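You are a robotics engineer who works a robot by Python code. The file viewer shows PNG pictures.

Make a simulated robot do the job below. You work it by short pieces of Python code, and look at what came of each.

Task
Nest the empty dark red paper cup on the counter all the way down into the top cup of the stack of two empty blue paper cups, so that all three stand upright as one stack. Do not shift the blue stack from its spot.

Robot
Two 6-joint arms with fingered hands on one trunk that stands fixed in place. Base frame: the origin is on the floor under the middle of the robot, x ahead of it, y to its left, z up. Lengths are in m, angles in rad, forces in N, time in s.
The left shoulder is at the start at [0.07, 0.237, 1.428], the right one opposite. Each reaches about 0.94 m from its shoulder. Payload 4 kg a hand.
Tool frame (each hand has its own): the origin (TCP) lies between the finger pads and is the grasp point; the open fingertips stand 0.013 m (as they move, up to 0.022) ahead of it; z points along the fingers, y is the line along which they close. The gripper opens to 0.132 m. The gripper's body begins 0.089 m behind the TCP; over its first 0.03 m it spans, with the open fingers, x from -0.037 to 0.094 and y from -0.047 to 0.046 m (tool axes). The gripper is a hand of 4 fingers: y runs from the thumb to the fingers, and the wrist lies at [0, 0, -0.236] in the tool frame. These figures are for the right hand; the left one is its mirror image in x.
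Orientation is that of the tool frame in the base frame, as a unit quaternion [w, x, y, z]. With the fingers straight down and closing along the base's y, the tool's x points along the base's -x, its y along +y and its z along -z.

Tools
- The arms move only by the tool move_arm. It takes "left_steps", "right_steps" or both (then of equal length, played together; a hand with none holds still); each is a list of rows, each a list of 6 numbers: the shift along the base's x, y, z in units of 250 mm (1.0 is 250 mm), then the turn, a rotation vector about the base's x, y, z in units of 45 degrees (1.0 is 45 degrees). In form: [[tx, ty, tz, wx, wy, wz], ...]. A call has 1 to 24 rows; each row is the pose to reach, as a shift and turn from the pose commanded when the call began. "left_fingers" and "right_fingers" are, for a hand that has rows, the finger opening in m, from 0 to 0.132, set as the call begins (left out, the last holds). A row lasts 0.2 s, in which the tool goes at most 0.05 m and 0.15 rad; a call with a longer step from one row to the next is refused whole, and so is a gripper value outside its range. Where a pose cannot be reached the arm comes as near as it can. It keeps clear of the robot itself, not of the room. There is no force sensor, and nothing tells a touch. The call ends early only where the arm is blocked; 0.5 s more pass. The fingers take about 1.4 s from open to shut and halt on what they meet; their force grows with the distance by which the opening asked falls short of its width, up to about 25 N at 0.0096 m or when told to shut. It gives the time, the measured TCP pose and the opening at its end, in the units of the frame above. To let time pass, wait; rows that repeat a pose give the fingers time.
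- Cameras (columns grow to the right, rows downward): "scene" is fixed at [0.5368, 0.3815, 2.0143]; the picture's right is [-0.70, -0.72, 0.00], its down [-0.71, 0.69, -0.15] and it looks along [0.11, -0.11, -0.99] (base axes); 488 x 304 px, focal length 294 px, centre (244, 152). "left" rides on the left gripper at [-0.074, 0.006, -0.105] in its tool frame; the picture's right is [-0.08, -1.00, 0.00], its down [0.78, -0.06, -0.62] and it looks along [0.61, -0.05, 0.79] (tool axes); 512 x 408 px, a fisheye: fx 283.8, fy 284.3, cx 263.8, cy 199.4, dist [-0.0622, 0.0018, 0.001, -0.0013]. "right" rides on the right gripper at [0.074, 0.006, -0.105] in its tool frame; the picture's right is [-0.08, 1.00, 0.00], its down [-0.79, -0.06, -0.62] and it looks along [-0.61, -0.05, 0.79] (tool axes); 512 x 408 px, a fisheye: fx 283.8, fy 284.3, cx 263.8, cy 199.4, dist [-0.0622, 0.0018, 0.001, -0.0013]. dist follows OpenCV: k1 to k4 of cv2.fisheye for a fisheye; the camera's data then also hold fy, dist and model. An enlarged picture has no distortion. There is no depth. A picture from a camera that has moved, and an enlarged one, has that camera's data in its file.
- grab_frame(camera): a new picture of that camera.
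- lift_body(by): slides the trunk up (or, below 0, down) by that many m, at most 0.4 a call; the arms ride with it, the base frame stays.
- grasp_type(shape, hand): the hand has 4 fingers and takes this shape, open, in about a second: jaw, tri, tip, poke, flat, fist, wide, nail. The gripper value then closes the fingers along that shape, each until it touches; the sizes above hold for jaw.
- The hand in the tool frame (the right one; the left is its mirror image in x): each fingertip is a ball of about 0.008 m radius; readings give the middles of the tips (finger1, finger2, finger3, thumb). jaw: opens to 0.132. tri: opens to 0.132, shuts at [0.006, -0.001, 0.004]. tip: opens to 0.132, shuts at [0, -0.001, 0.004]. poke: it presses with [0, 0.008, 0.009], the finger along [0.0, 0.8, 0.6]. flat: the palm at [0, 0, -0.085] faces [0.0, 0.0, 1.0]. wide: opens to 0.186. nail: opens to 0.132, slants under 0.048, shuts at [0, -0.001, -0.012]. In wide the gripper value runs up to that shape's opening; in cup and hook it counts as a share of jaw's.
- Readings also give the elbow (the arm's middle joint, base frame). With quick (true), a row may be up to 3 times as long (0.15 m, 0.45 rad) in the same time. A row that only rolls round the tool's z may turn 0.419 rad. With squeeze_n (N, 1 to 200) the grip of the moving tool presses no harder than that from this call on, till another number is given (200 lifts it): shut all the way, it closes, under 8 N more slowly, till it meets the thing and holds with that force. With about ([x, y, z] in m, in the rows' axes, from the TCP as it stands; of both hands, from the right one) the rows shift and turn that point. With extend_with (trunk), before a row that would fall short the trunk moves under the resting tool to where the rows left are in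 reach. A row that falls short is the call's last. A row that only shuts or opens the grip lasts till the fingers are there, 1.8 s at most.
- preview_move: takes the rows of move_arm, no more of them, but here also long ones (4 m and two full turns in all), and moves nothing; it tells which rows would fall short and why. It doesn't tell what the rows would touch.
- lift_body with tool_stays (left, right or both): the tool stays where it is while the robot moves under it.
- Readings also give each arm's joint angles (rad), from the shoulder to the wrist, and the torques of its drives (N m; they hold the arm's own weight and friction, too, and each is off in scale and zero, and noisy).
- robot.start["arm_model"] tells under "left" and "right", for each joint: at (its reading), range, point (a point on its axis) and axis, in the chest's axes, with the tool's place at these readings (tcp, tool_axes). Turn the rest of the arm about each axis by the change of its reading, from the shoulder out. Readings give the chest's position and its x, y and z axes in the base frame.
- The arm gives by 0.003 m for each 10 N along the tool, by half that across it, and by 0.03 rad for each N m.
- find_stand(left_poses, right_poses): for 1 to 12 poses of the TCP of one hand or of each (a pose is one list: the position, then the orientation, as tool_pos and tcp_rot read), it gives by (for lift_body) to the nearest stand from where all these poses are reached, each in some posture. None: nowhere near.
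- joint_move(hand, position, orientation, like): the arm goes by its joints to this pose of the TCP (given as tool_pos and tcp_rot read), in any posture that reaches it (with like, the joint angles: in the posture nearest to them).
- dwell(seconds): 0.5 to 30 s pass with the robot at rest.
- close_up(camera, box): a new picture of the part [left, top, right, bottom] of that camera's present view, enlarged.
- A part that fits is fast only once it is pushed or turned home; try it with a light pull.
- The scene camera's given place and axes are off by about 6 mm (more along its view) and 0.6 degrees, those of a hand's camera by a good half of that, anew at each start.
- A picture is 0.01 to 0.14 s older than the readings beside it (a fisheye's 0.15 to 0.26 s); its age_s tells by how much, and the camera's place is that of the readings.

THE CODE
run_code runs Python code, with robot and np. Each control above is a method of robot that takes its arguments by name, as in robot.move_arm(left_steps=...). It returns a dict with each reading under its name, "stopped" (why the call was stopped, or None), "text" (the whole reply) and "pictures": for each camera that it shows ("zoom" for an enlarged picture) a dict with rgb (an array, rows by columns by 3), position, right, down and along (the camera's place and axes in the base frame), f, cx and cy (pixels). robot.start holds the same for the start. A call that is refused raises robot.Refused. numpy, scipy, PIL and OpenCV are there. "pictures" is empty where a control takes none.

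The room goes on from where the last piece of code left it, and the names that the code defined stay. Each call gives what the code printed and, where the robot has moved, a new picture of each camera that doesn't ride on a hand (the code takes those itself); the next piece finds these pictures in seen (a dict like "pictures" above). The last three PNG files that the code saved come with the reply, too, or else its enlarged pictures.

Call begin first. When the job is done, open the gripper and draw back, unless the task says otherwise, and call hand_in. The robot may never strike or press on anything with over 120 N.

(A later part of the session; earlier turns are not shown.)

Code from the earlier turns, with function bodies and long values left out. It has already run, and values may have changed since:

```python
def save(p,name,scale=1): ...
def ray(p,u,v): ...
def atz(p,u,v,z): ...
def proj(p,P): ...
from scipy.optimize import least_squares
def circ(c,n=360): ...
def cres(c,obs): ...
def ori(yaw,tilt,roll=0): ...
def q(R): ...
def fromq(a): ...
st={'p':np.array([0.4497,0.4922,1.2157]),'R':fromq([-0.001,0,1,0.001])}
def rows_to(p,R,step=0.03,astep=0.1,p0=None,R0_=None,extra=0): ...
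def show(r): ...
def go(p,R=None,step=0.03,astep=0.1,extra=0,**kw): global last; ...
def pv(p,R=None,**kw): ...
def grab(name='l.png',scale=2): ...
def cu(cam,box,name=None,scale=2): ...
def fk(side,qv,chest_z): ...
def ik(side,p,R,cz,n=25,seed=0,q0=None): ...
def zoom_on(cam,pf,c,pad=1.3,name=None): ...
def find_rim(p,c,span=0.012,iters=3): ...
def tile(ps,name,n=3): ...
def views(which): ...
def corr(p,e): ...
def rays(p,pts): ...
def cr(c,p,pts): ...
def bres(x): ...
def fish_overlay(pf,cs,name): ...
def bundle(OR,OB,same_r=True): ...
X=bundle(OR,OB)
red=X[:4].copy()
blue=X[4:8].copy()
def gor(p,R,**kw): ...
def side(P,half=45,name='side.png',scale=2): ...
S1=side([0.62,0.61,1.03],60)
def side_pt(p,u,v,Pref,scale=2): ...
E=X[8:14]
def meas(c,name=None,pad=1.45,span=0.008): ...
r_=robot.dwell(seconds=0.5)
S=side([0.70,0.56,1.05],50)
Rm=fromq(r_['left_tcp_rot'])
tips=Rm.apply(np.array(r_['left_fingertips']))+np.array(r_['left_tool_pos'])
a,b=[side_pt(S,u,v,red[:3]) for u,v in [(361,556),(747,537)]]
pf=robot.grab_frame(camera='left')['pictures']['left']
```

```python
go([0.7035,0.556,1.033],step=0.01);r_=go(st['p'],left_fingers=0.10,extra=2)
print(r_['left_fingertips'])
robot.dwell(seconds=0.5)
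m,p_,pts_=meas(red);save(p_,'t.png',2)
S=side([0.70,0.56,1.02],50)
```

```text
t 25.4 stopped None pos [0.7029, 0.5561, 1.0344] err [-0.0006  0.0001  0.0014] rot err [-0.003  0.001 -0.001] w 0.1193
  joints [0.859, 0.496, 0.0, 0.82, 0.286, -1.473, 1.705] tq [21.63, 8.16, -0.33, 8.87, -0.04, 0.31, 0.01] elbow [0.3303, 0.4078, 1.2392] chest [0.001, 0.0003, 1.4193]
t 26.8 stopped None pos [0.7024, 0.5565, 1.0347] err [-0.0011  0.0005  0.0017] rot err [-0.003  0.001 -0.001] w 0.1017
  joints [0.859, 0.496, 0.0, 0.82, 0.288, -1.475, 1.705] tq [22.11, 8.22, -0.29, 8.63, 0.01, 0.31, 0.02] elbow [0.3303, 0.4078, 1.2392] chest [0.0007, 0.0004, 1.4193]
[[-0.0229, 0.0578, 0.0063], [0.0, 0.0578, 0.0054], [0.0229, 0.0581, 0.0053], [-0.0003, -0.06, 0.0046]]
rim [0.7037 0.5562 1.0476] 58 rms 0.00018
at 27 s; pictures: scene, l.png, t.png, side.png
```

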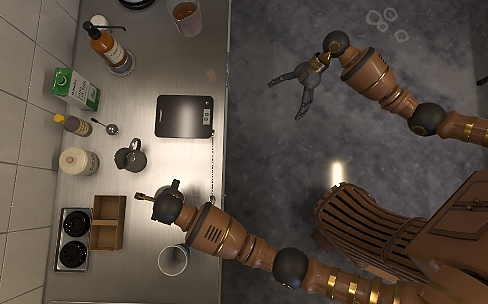

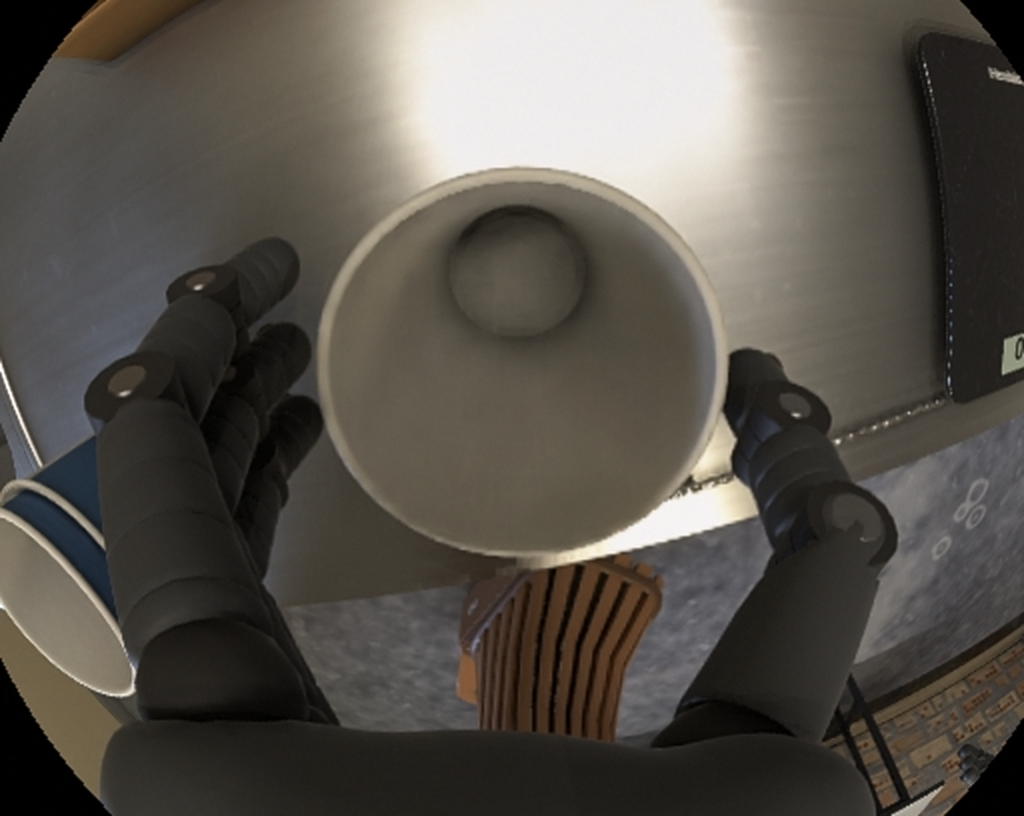

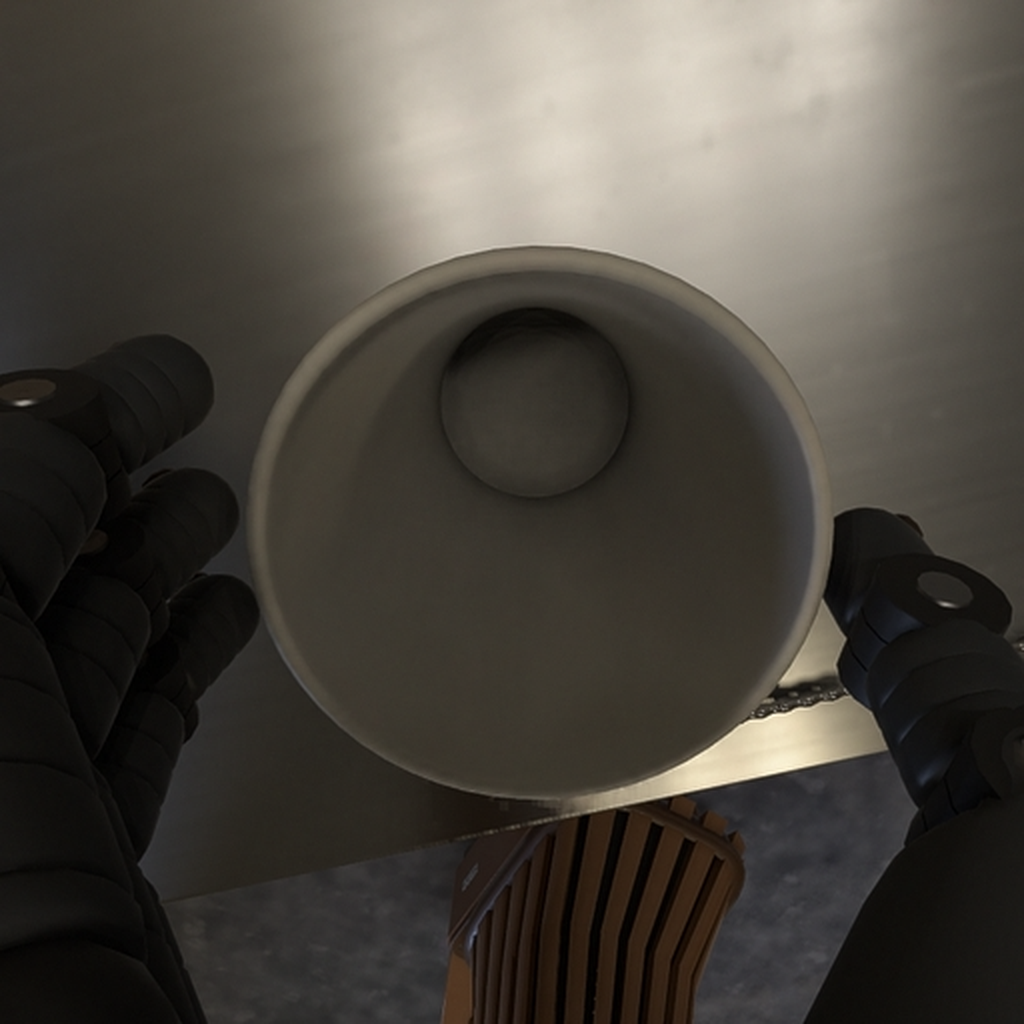

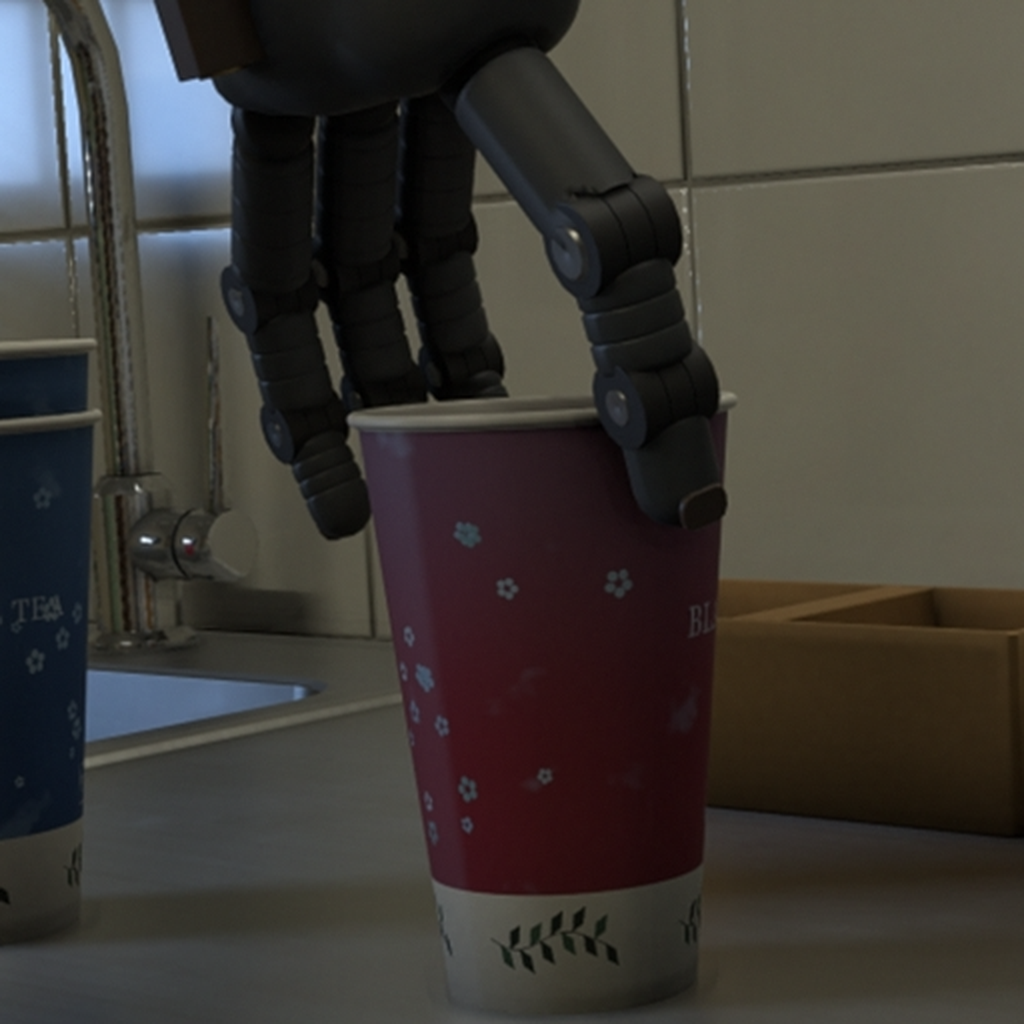

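```python
Ppre=p_
r_=go(st['p'],left_fingers=0.0,squeeze_n=4,extra=3);print(r_['text'])
r_=robot.dwell(seconds=1.0);print(r_['left_gripper_width'],r_['left_fingertips'])
m,p_,pts_=meas(red)
S=side([0.70,0.56,1.0],50)
```

```text
t 29.6 stopped None pos [0.7025, 0.5564, 1.0347] err [-0.001   0.0004  0.0017] rot err [-0.003  0.001 -0.001] w 0.075
  joints [0.859, 0.496, 0.0, 0.82, 0.286, -1.475, 1.705] tq [22.05, 8.09, -0.2, 8.38, -0.02, 0.32, -0.07] elbow [0.3303, 0.4078, 1.2392] chest [0.0008, 0.0004, 1.4193]
clock: 29.6
left_tool_pos: [0.7025, 0.5564, 1.0347]
left_tcp_rot: [0.126, -0.231, 0.964, 0.029]
left_gripper_width: 0.075
left_shape: jaw
left_fingertips: [[-0.0232, 0.0445, 0.0048], [-0.0011, 0.0485, 0.0055], [0.023, 0.0398, 0.0056], [-0.0011, -0.0503, 0.0045]]
left_joint angles: [0.859, 0.496, 0.0, 0.82, 0.286, -1.475, 1.705]
left_joint torques: [22.05, 8.09, -0.2, 8.38, -0.02, 0.32, -0.07]
left_elbow: [0.3303, 0.4078, 1.2392]
right_tool_pos: [0.679, 0.0398, 1.0502]
right_tcp_rot: [0.275, -0.641, 0.665, 0.265]
right_gripper_width: 0.1318
right_shape: jaw
right_fingertips: [[0.0226, 0.0741, 0.0049], [0.0005, 0.0742, 0.005], [-0.023, 0.0737, 0.0052], [-0.0006, -0.0754, 0.0043]]
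right_joint angles: [0.756, -0.192, 0.0, 0.993, 0.634, -1.6, -2.909]
right_joint torques: [22.31, -4.86, -0.26, 9.32, 0.99, -0.09, 0.01]
right_elbow: [0.3332, -0.1686, 1.1833]
left joints allow a turn about the tool's z of: [4.712, -1.222]
trunk travel left (down, up): [-0.902, 0.038]
chest position: [0.0008, 0.0004, 1.4193]
chest axes: [[1.0, 0.0, -0.0004], [0.0, 1.0, -0.0001], [0.0004, 0.0001, 1.0]]
0.0733 [[-0.0224, 0.0435, 0.0053], [-0.0008, 0.047, 0.0052], [0.0231, 0.0387, 0.005], [0.0001, -0.0495, 0.0032]]
rim [0.7034 0.5573 1.0452] 39 rms 0.00046
at 31 s; pictures: scene, l.png, side.png
```

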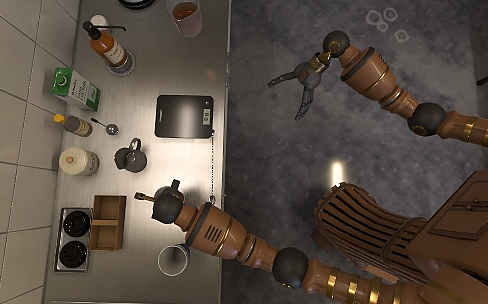

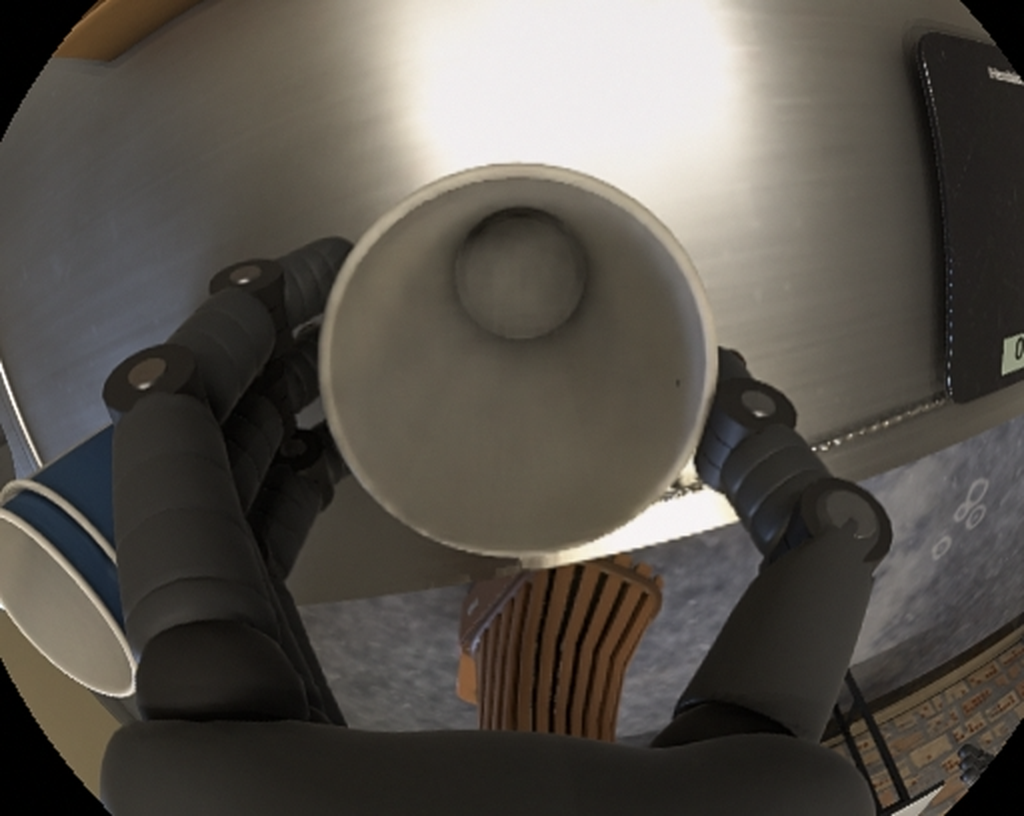

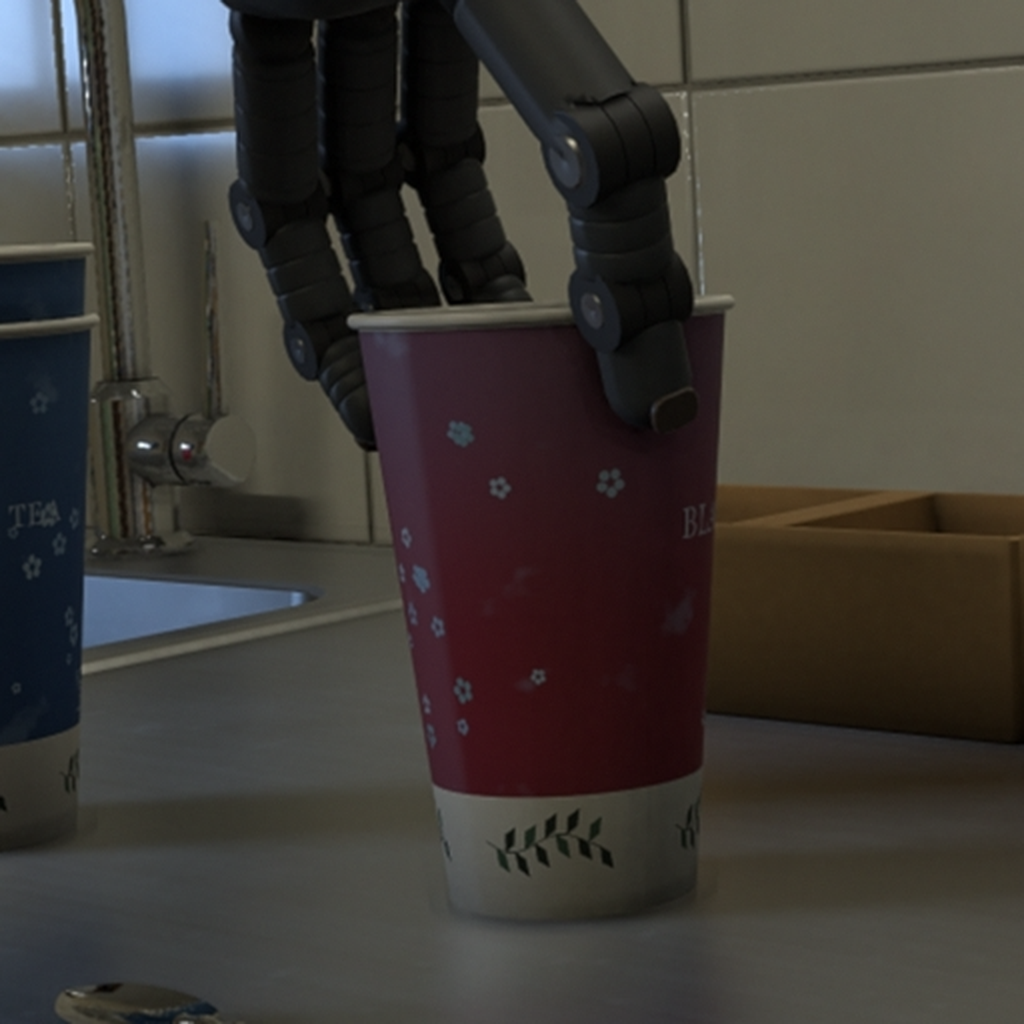

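```python
r_=go(st['p'],left_fingers=0.0,squeeze_n=2.5,extra=2);print(r_['left_fingertips'])
r_=go(st['p']+[0,0,0.03],step=0.008);print(r_['left_fingertips'])
r_=robot.dwell(seconds=0.5);print(r_['left_gripper_width'])
m,p_,pts_=meas(red+[0,0,0.03,0])
S=side([0.70,0.56,1.01],50)
```

```text
t 31.4 stopped None pos [0.7025, 0.5565, 1.0346] err [-0.001   0.0005  0.0016] rot err [-0.003  0.001 -0.001] w 0.0721
  joints [0.859, 0.496, 0.0, 0.82, 0.288, -1.475, 1.705] tq [22.06, 8.03, -0.6, 8.79, -0.03, 0.38, -0.02] elbow [0.3303, 0.4078, 1.2392] chest [0.0008, 0.0004, 1.4193]
[[-0.0237, 0.042, 0.0043], [-0.0005, 0.0463, 0.0048], [0.0246, 0.0381, 0.0052], [0.0001, -0.0495, 0.0032]]
t 32.6 stopped None pos [0.7028, 0.5567, 1.0644] err [-0.0007  0.0007  0.0014] rot err [-0.003 -0.001 -0.001] w 0.0721
  joints [0.873, 0.506, 0.0, 0.878, 0.29, -1.545, 1.714] tq [22.31, 8.25, -0.13, 8.49, 0.01, 0.38, -0.01] elbow [0.3322, 0.4091, 1.2441] chest [0.0006, 0.0003, 1.4193]
[[-0.0237, 0.042, 0.0043], [-0.0005, 0.0463, 0.0048], [0.0246, 0.0381, 0.0052], [0.0001, -0.0495, 0.0032]]
0.0721
rim [0.7019 0.5551 1.0738] 33 rms 0.00049
at 33 s; pictures: scene, l.png, side.png
```

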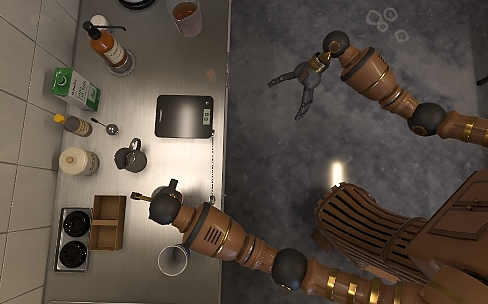

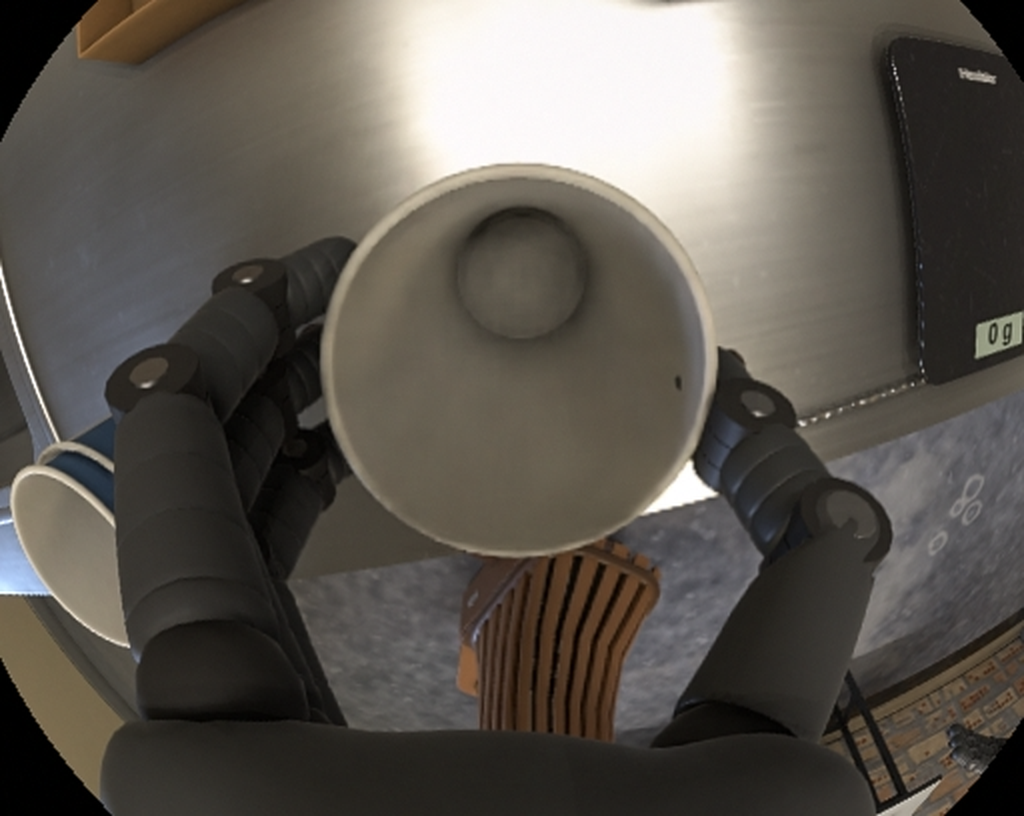

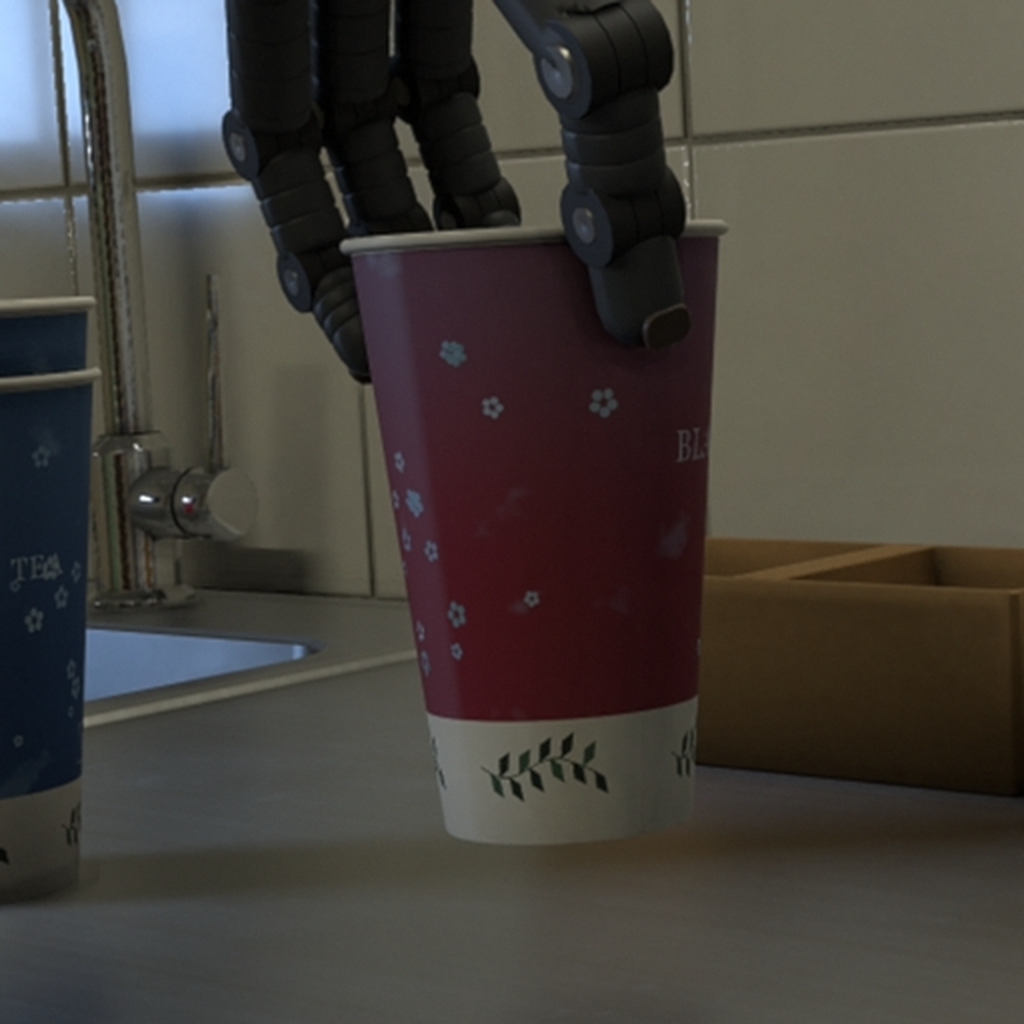

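```python
r_=go([0.7035,0.556,1.213],step=0.02);print(r_['left_fingertips'])
for yw in (27,33):
    R=ori(yw,15)
    rows=rows_to([0.547,0.665,1.213],R)+[list(map(float,np.r_[(np.array([0.547,0.665,1.09])-st['p'])/0.25,(R*st['R'].inv()).as_rotvec()/(np.pi/4)]))]
    print(yw,robot.preview_move(left_steps=rows)['text'].split('\n')[0],ik('left',np.array([0.547,0.665,1.213]),R,1.419,n=1,q0=[0.63,1.01,0,1.33,0.77,-1.82,1.99]))
S=side([0.62,0.61,1.12],60);grab()
```

```text
t 35.3 stopped None pos [0.7045, 0.5554, 1.214] err [ 0.001  -0.0006  0.001 ] rot err [-0.003  0.001 -0.001] w 0.0649
  joints [1.077, 0.529, 0.0, 0.97, 0.244, -1.827, 1.695] tq [22.62, 5.47, -0.16, 7.74, -0.06, 0.38, -0.03] elbow [0.3564, 0.4169, 1.299] chest [0.0009, 0.0005, 1.4193]
[[-0.0225, 0.0379, 0.006], [0.0002, 0.0438, 0.0053], [0.0228, 0.0347, 0.0057], [0.0007, -0.0438, 0.0028]]
27 every row is in reach [([0.61, 1.06, 0.0, 1.36, 0.88, -1.82, 1.81], [0.2, 0.55, 1.29])]
33 every row is in reach [([0.62, 1.04, 0.0, 1.37, 0.84, -1.83, 1.91], [0.2, 0.55, 1.29])]
at 36 s; pictures: scene, side.png, l.png
```

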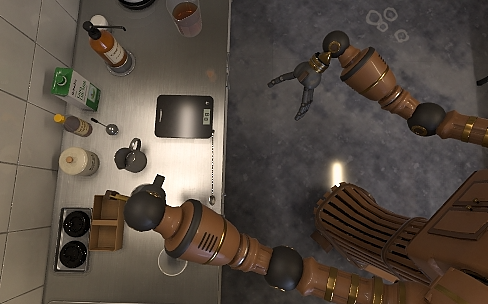

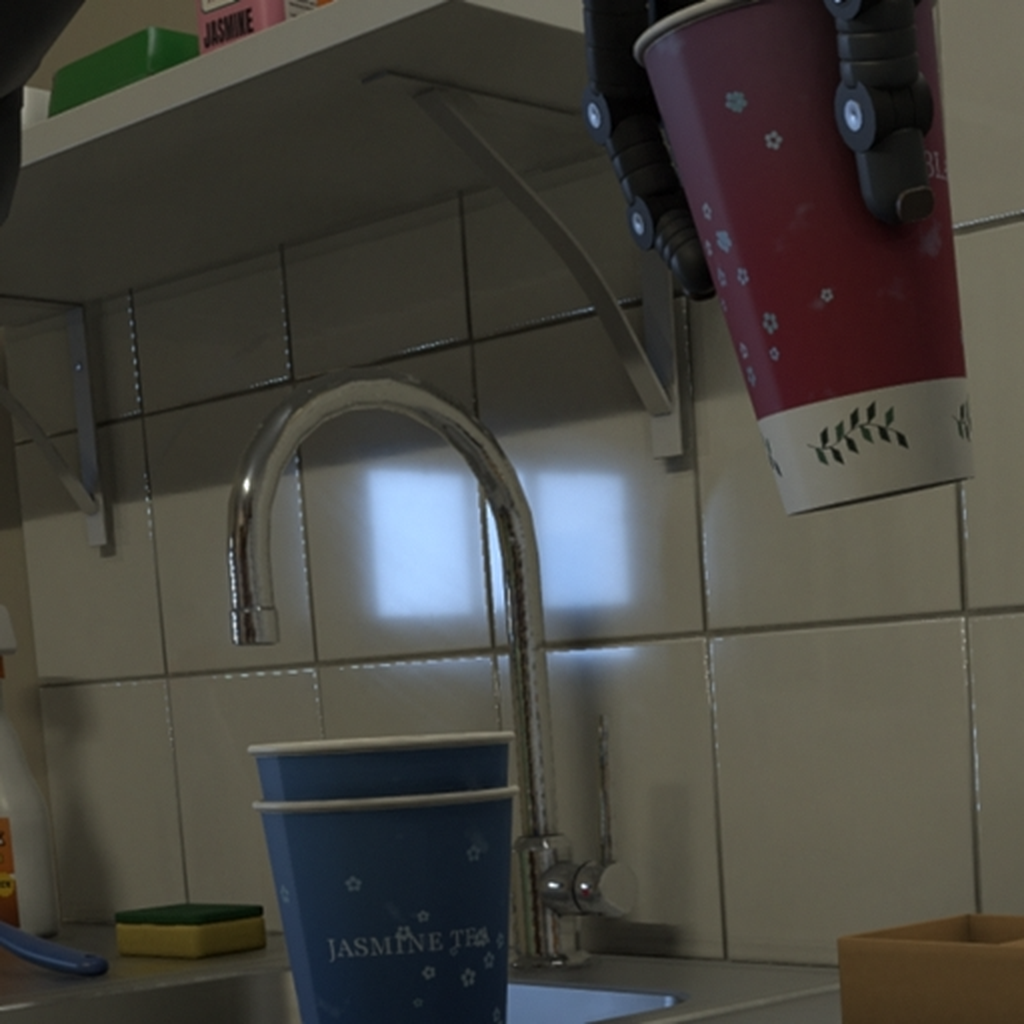

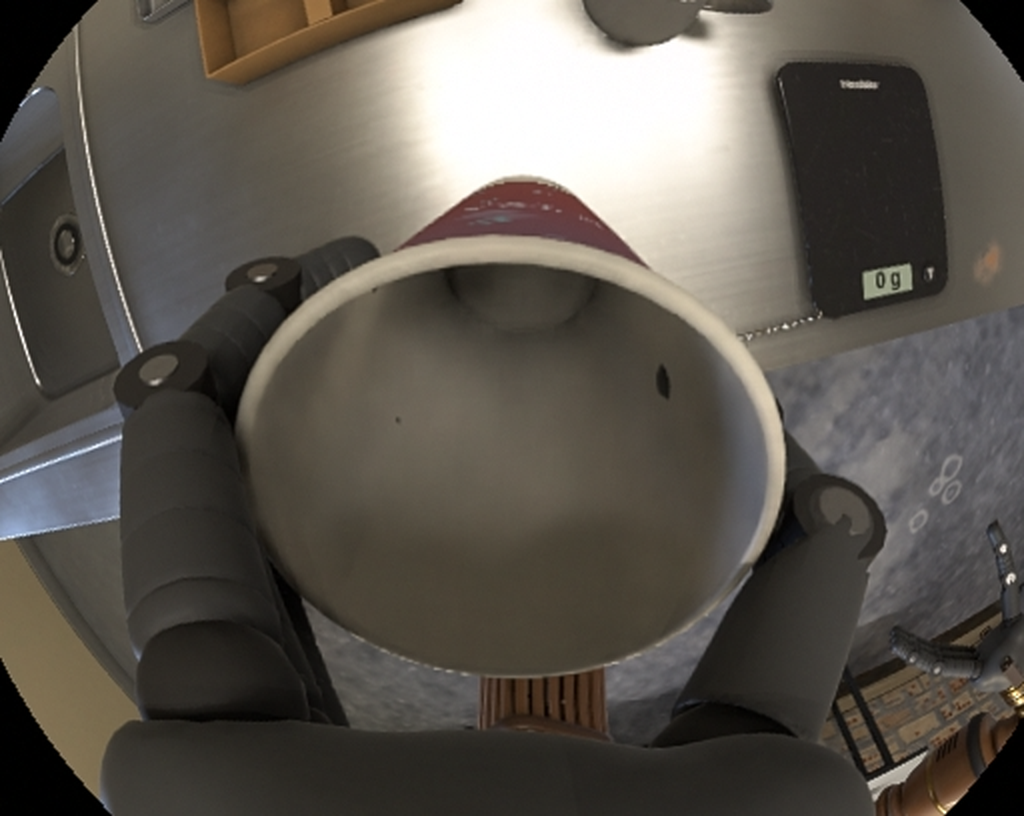

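```python
Sa=side([0.705,0.556,1.20],45,'a.png');La=grab()
for i in range(2):
    r_=robot.dwell(seconds=1.0);print(r_['left_gripper_width'],r_['left_fingertips'])
Sb=side([0.705,0.556,1.20],45,'b.png');Lb=grab()
```

```text
0.065 [[-0.0225, 0.0379, 0.006], [-0.0001, 0.043, 0.0052], [0.0238, 0.0336, 0.005], [0.0007, -0.0438, 0.0028]]
0.065 [[-0.0225, 0.0379, 0.006], [-0.0001, 0.043, 0.0052], [0.0238, 0.0336, 0.005], [0.0007, -0.0438, 0.0028]]
at 38 s; pictures: scene, a.png, b.png, l.png
```

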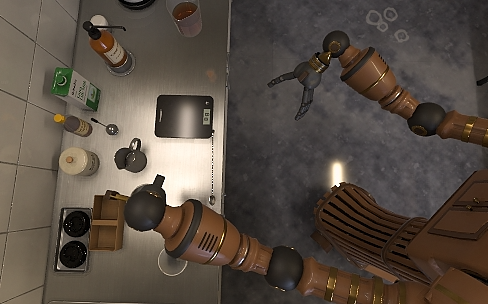

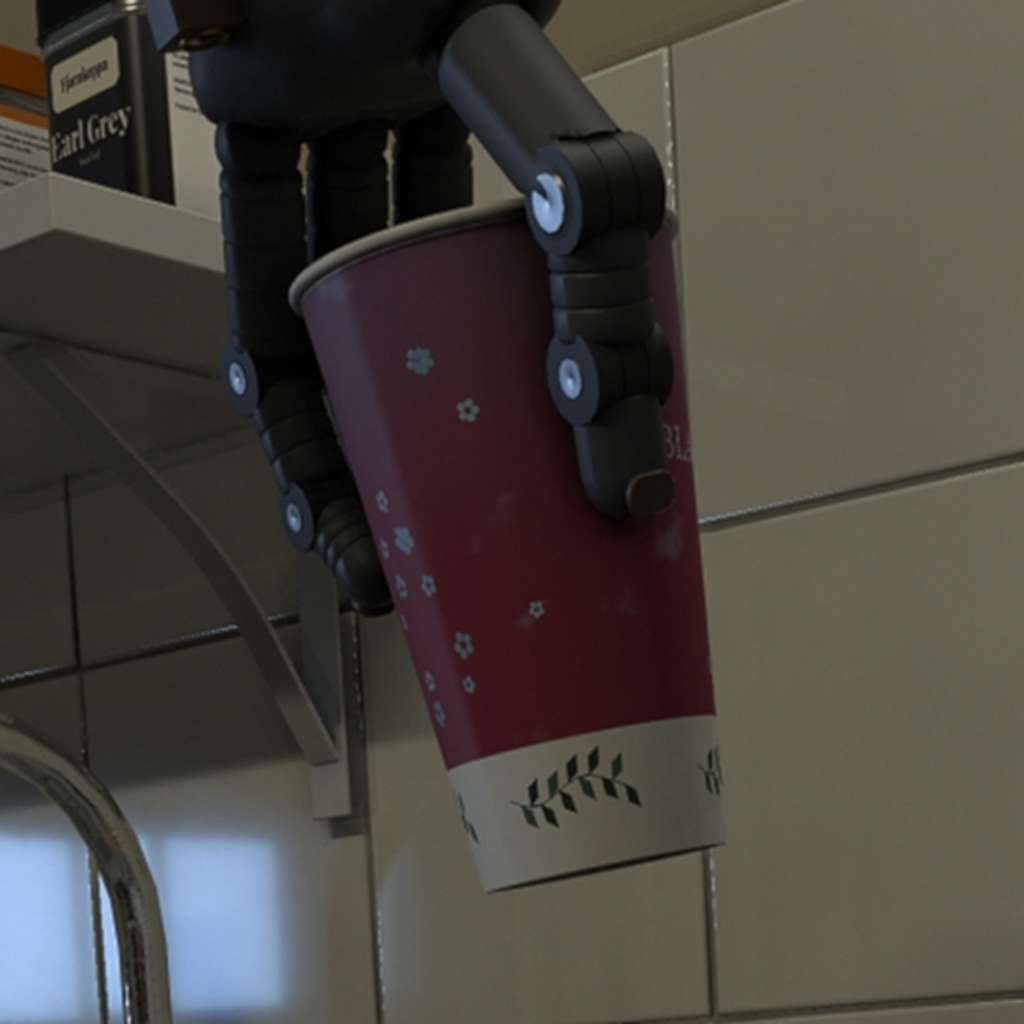

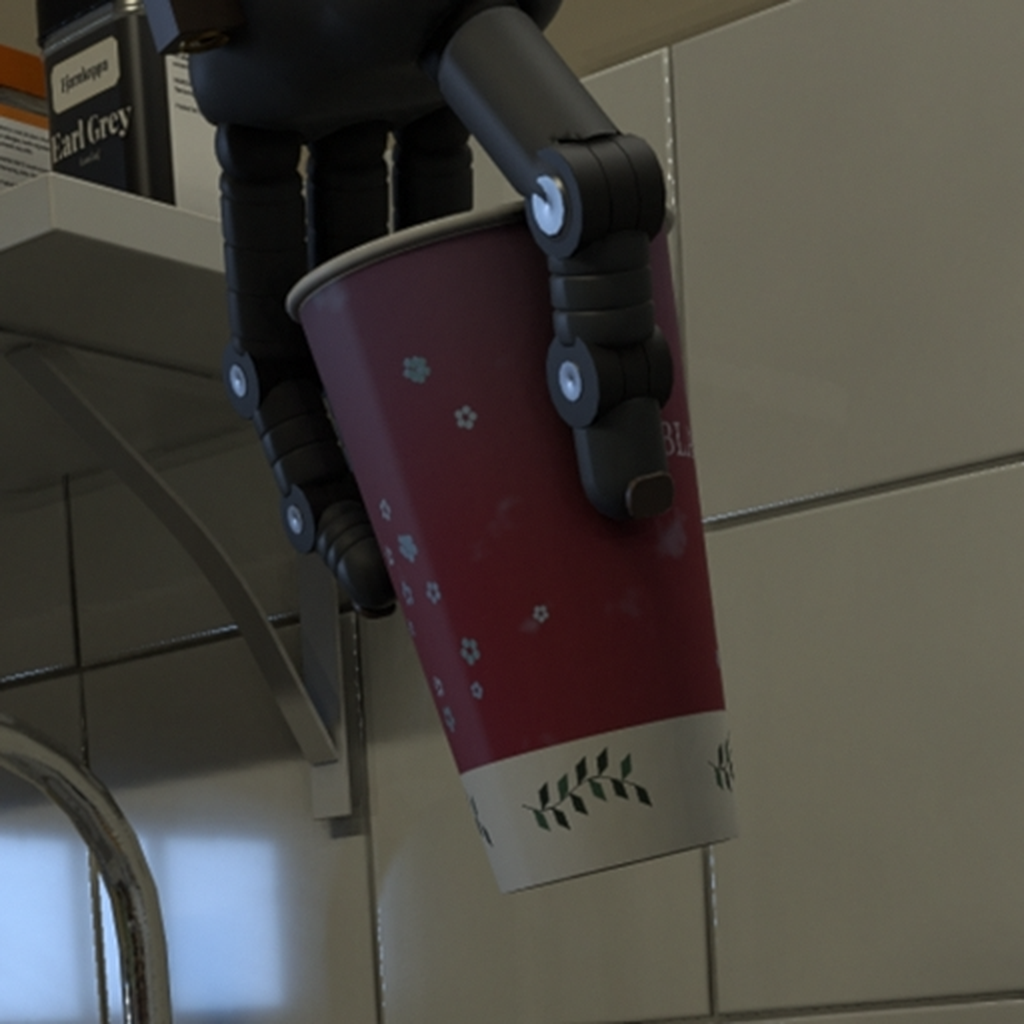

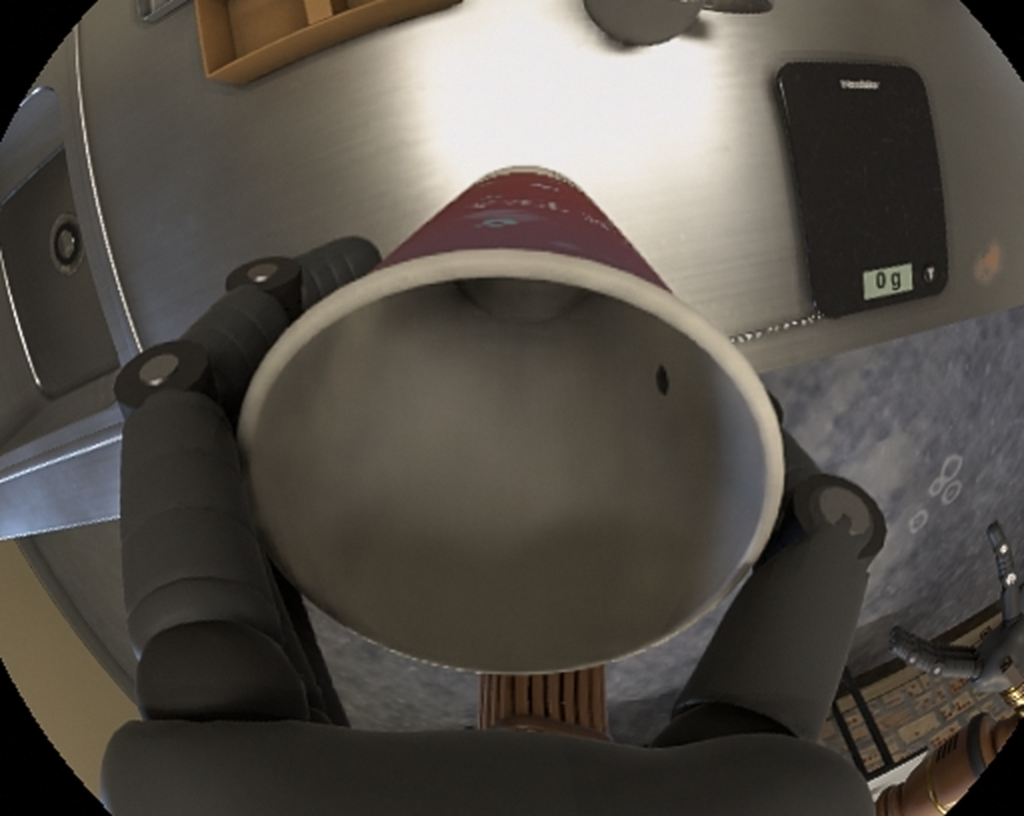

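```python
for tl in (-2,0,3,6):
    for z in (1.19,1.165,1.085):
        print(tl,z,ik('left',np.array([0.547,0.666,z]),ori(33,tl),1.419,n=1,q0=[0.63,1.01,0,1.33,0.77,-1.82,1.99]))
```

```text
-2 1.19 []
-2 1.165 [([0.89, 0.84, 0.0, 0.95, 0.54, -2.01, 1.66], [0.27, 0.5, 1.29])]
-2 1.085 [([0.77, 0.82, 0.0, 0.9, 0.57, -1.85, 1.66], [0.26, 0.5, 1.27])]
0 1.19 []
0 1.165 [([0.84, 0.86, 0.0, 1.01, 0.59, -1.99, 1.69], [0.26, 0.51, 1.29])]
0 1.085 [([0.72, 0.83, 0.0, 0.96, 0.61, -1.83, 1.69], [0.25, 0.5, 1.26])]
3 1.19 [([0.83, 0.89, 0.0, 1.1, 0.63, -2.0, 1.73], [0.26, 0.52, 1.29])]
3 1.165 [([0.78, 0.89, 0.0, 1.1, 0.65, -1.95, 1.74], [0.25, 0.52, 1.28])]
3 1.085 [([0.65, 0.86, 0.0, 1.05, 0.67, -1.79, 1.74], [0.24, 0.51, 1.25])]
6 1.19 [([0.76, 0.93, 0.0, 1.17, 0.69, -1.96, 1.78], [0.24, 0.52, 1.29])]
6 1.165 [([0.71, 0.93, 0.0, 1.17, 0.71, -1.91, 1.79], [0.23, 0.52, 1.28])]
6 1.085 [([0.59, 0.89, 0.0, 1.12, 0.72, -1.74, 1.78], [0.22, 0.52, 1.25])]
at 38 s; pictures: none, as the robot has not moved
```

```python
r_=robot.lift_body(by=0.033,tool_stays='both');show(r_);print(r_['right_tool_pos'])
pv([0.547,0.666,1.185],ori(33,4))
Sb=side([0.705,0.556,1.20],45,'b.png')
```

```text
t 38.7 stopped None pos [0.704, 0.5555, 1.2135] err [ 0.0005 -0.0005  0.0005] rot err [-0.003 -0.001 -0.001] w 0.065
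  joints [1.016, 0.531, 0.0, 0.974, 0.265, -1.777, 1.707] tq [23.09, 7.14, -0.18, 8.52, -0.12, 0.22, -0.04] elbow [0.3504, 0.4208, 1.3167] chest [0.0015, -0.0004, 1.4516]
[0.6807, 0.0398, 1.0494]
every row is in reach
left fingertips at the last pose, as now bent (base frame): [[0.546, 0.709, 1.181], [0.524, 0.701, 1.18], [0.51, 0.681, 1.179], [0.571, 0.628, 1.182]]
at 39 s; pictures: scene, b.png
```

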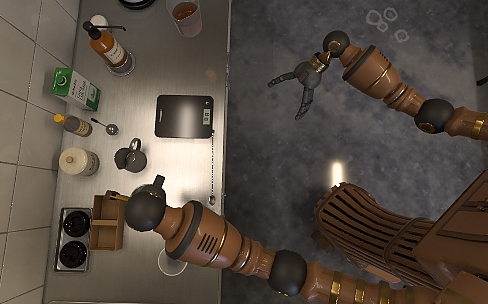

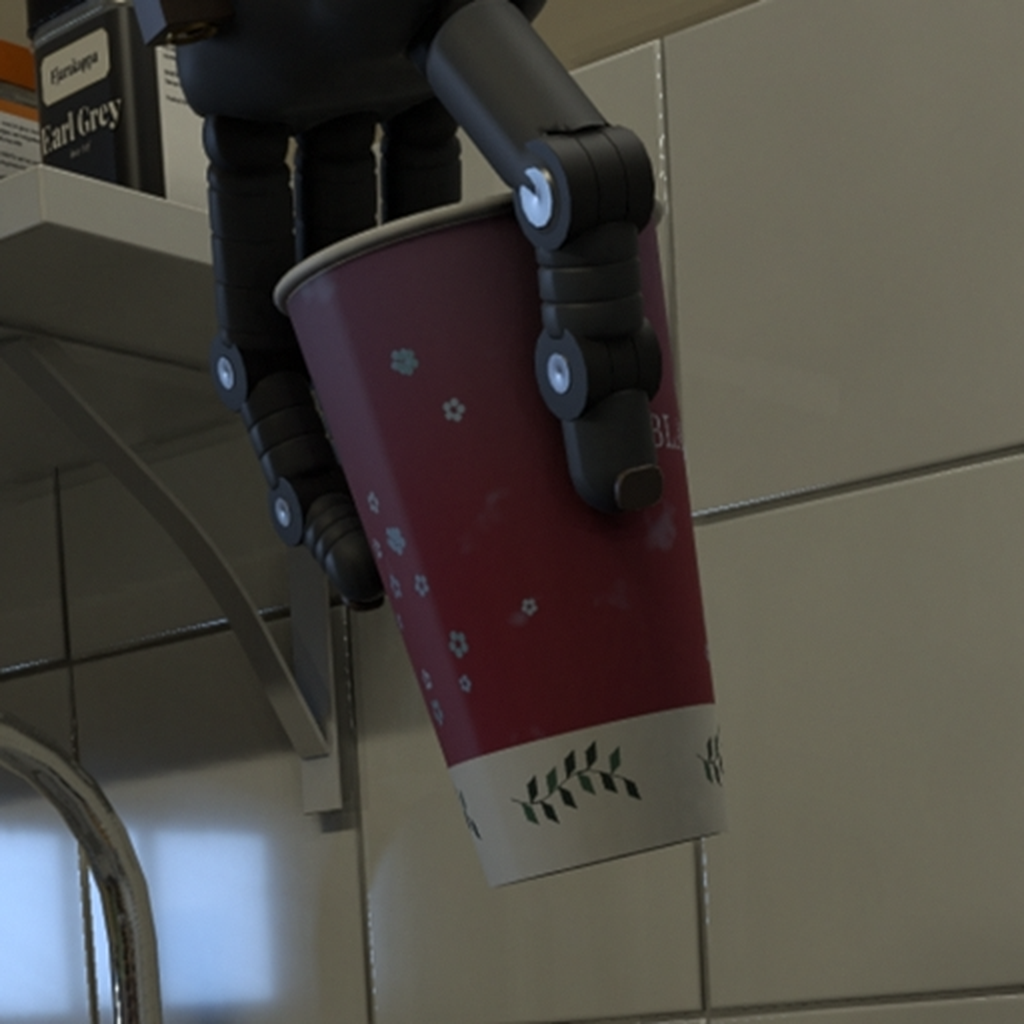

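```python
r_=go([0.547,0.666,1.185],ori(33,4),step=0.015);r_=robot.dwell(seconds=0.7);show(r_);print(r_['left_fingertips'])
Sc=side([0.547,0.666,1.145],45,'a.png');Lc=grab()
Zc=cu('left',[100,40,420,360],'b.png')
```

```text
t 41.8 stopped None pos [0.5472, 0.6651, 1.1872] err [ 0.0002 -0.0009  0.0022] rot err [-0.     0.001  0.   ] w 0.065
  joints [0.73, 0.904, 0.0, 1.122, 0.681, -1.916, 1.761] tq [16.31, 13.6, -0.16, 7.27, -0.07, 0.12, 0.02] elbow [0.2414, 0.5186, 1.3049] chest [0.0016, -0.0007, 1.4516]
t 42.5 stopped None pos [0.5472, 0.665, 1.1871] err [ 0.0002 -0.001   0.0021] rot err [-0.     0.001  0.   ] w 0.065
  joints [0.73, 0.902, 0.0, 1.124, 0.679, -1.916, 1.761] tq [16.0, 14.21, 0.01, 6.81, -0.07, 0.2, 0.0] elbow [0.2414, 0.5186, 1.3049] chest [0.0015, -0.0005, 1.4516]
[[-0.0225, 0.0379, 0.006], [-0.0001, 0.043, 0.0052], [0.0238, 0.0336, 0.005], [0.0007, -0.0438, 0.0028]]
at 43 s; pictures: scene, a.png, l.png, b.png
```

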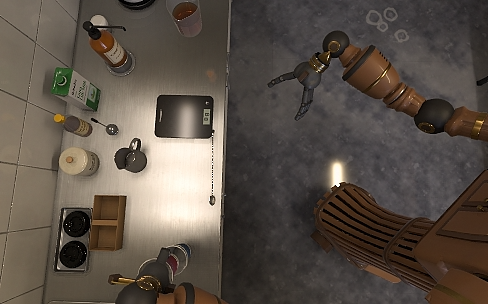

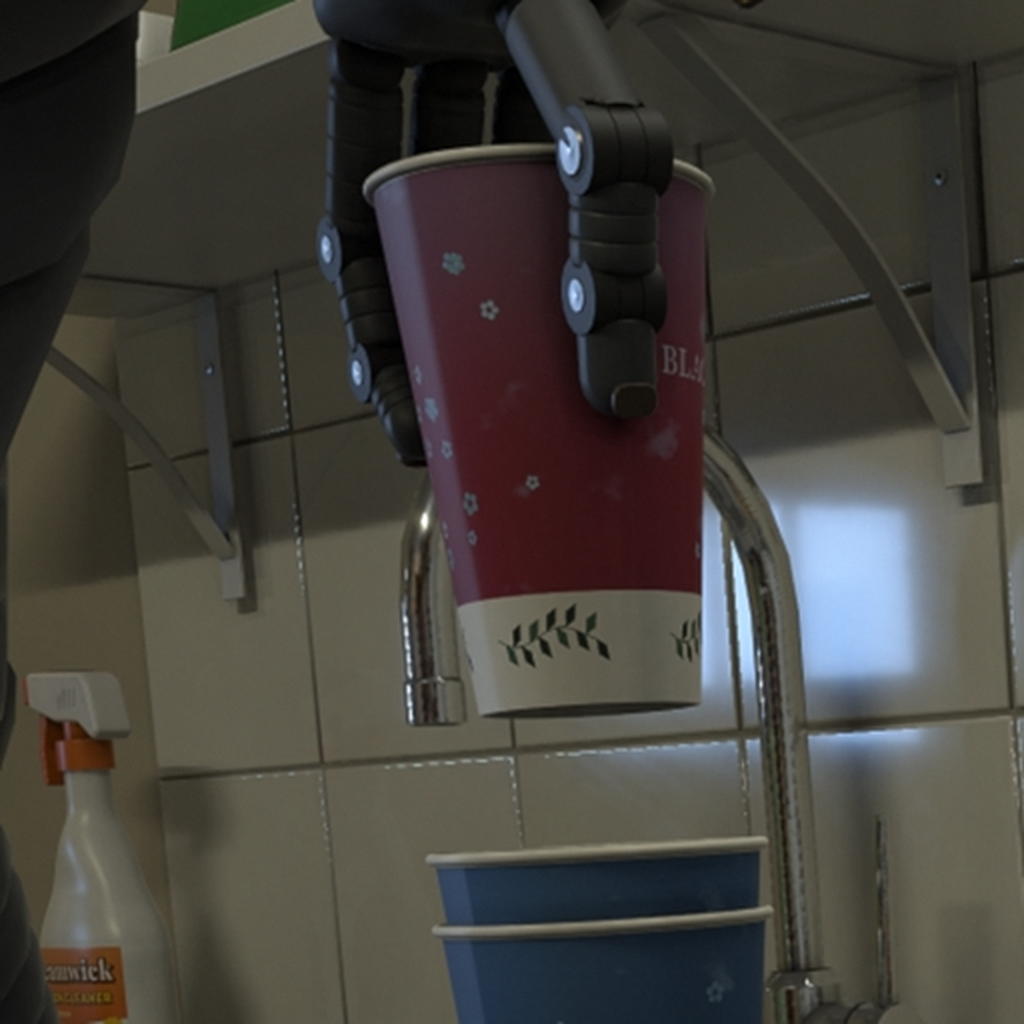

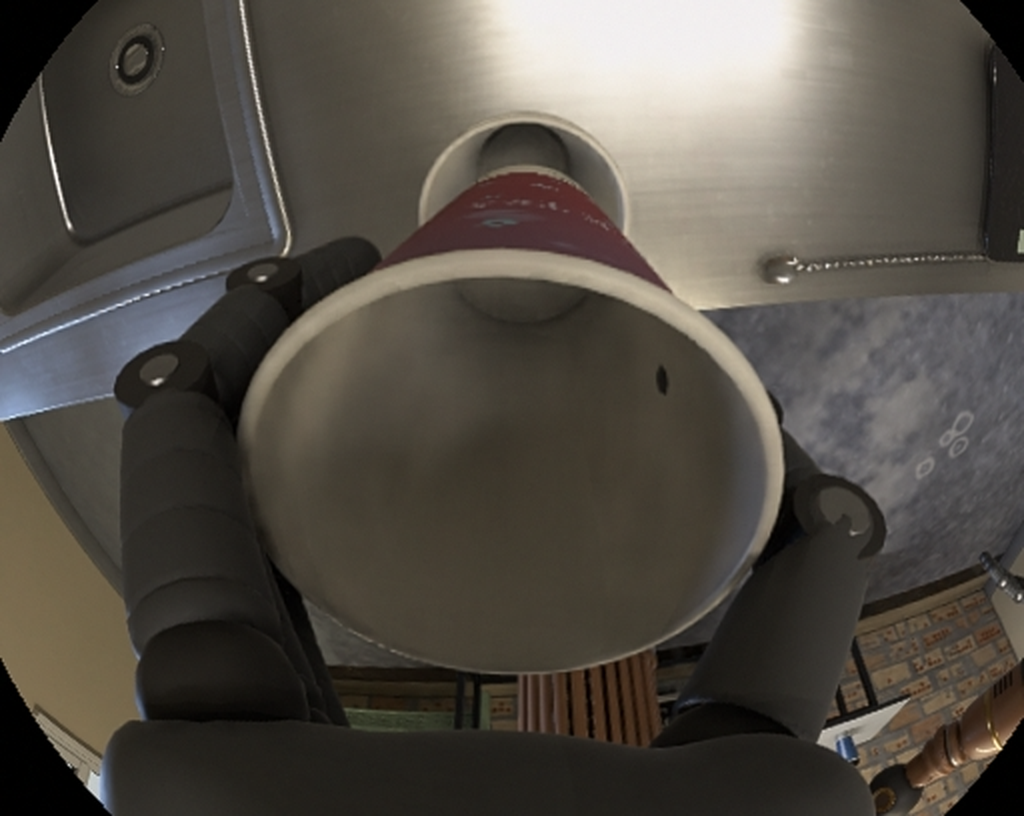

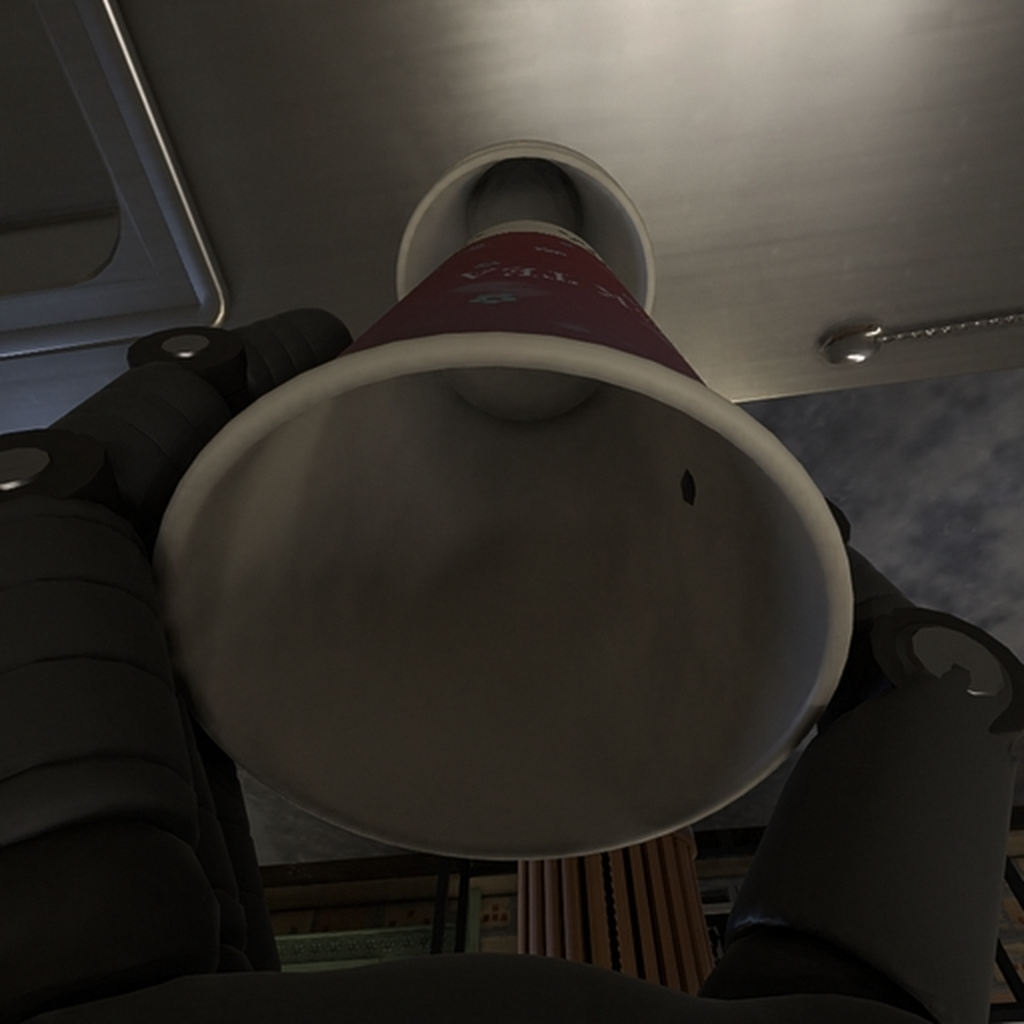

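```python
def smid(S,a,b,ref): return (side_pt(S,*a,ref)+side_pt(S,*b,ref))/2
def align(S,Z,sd,lf,verbose=True):
    # sd/lf: dict name -> two end points (2x pixels) in side / left zoom
    out={}
    ref=blue[:3]; vdir=ref-np.array(S['position']);vdir[2]=0;vdir/=np.linalg.norm(vdir)
    off=blue[:3]-smid(S,*sd['blue'],ref)   # side camera's bias
    Zc_=corr(Z,E)
    for k in sd:
        P=smid(S,*sd[k],ref)+off
        if k in lf:
            a,b=[ray(Zc_,u/2,v/2) for u,v in lf[k]]
            n=a-b;n/=np.linalg.norm(n)  # bisector plane
            t=((np.array(Zc_['position'])-P)@n)/(vdir@n);P=P+vdir*t
        out[k]=P
    for k in out: print(k,out[k].round(4),'rel blue',(out[k]-out['blue']).round(4))
    return out
o_=align(Sc,Zc,{'blue':[(426,860),(768,842)],'rim':[(363,189),(715,186)],'base':[(480,715),(700,704)]},
 {'blue':[(397,274),(655,277)],'rim':[(155,585),(853,597)],'base':[(470,240),(592,240)]})
ax=o_['rim']-o_['base'];print(ax,np.degrees(ax[:2]/ax[2]))
Zd=cu('left',[200,45,325,170],'b.png')
```

```text
blue [0.5473 0.6658 1.0663] rel blue [0. 0. 0.]
rim [0.5465 0.6674 1.2391] rel blue [-0.0009  0.0016  0.1728]
base [0.5484 0.6646 1.1039] rel blue [ 0.0011 -0.0012  0.0376]
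[-0.00195195  0.00279203  0.13518957] [-0.82727128  1.18331163]
at 43 s; pictures: b.png
```

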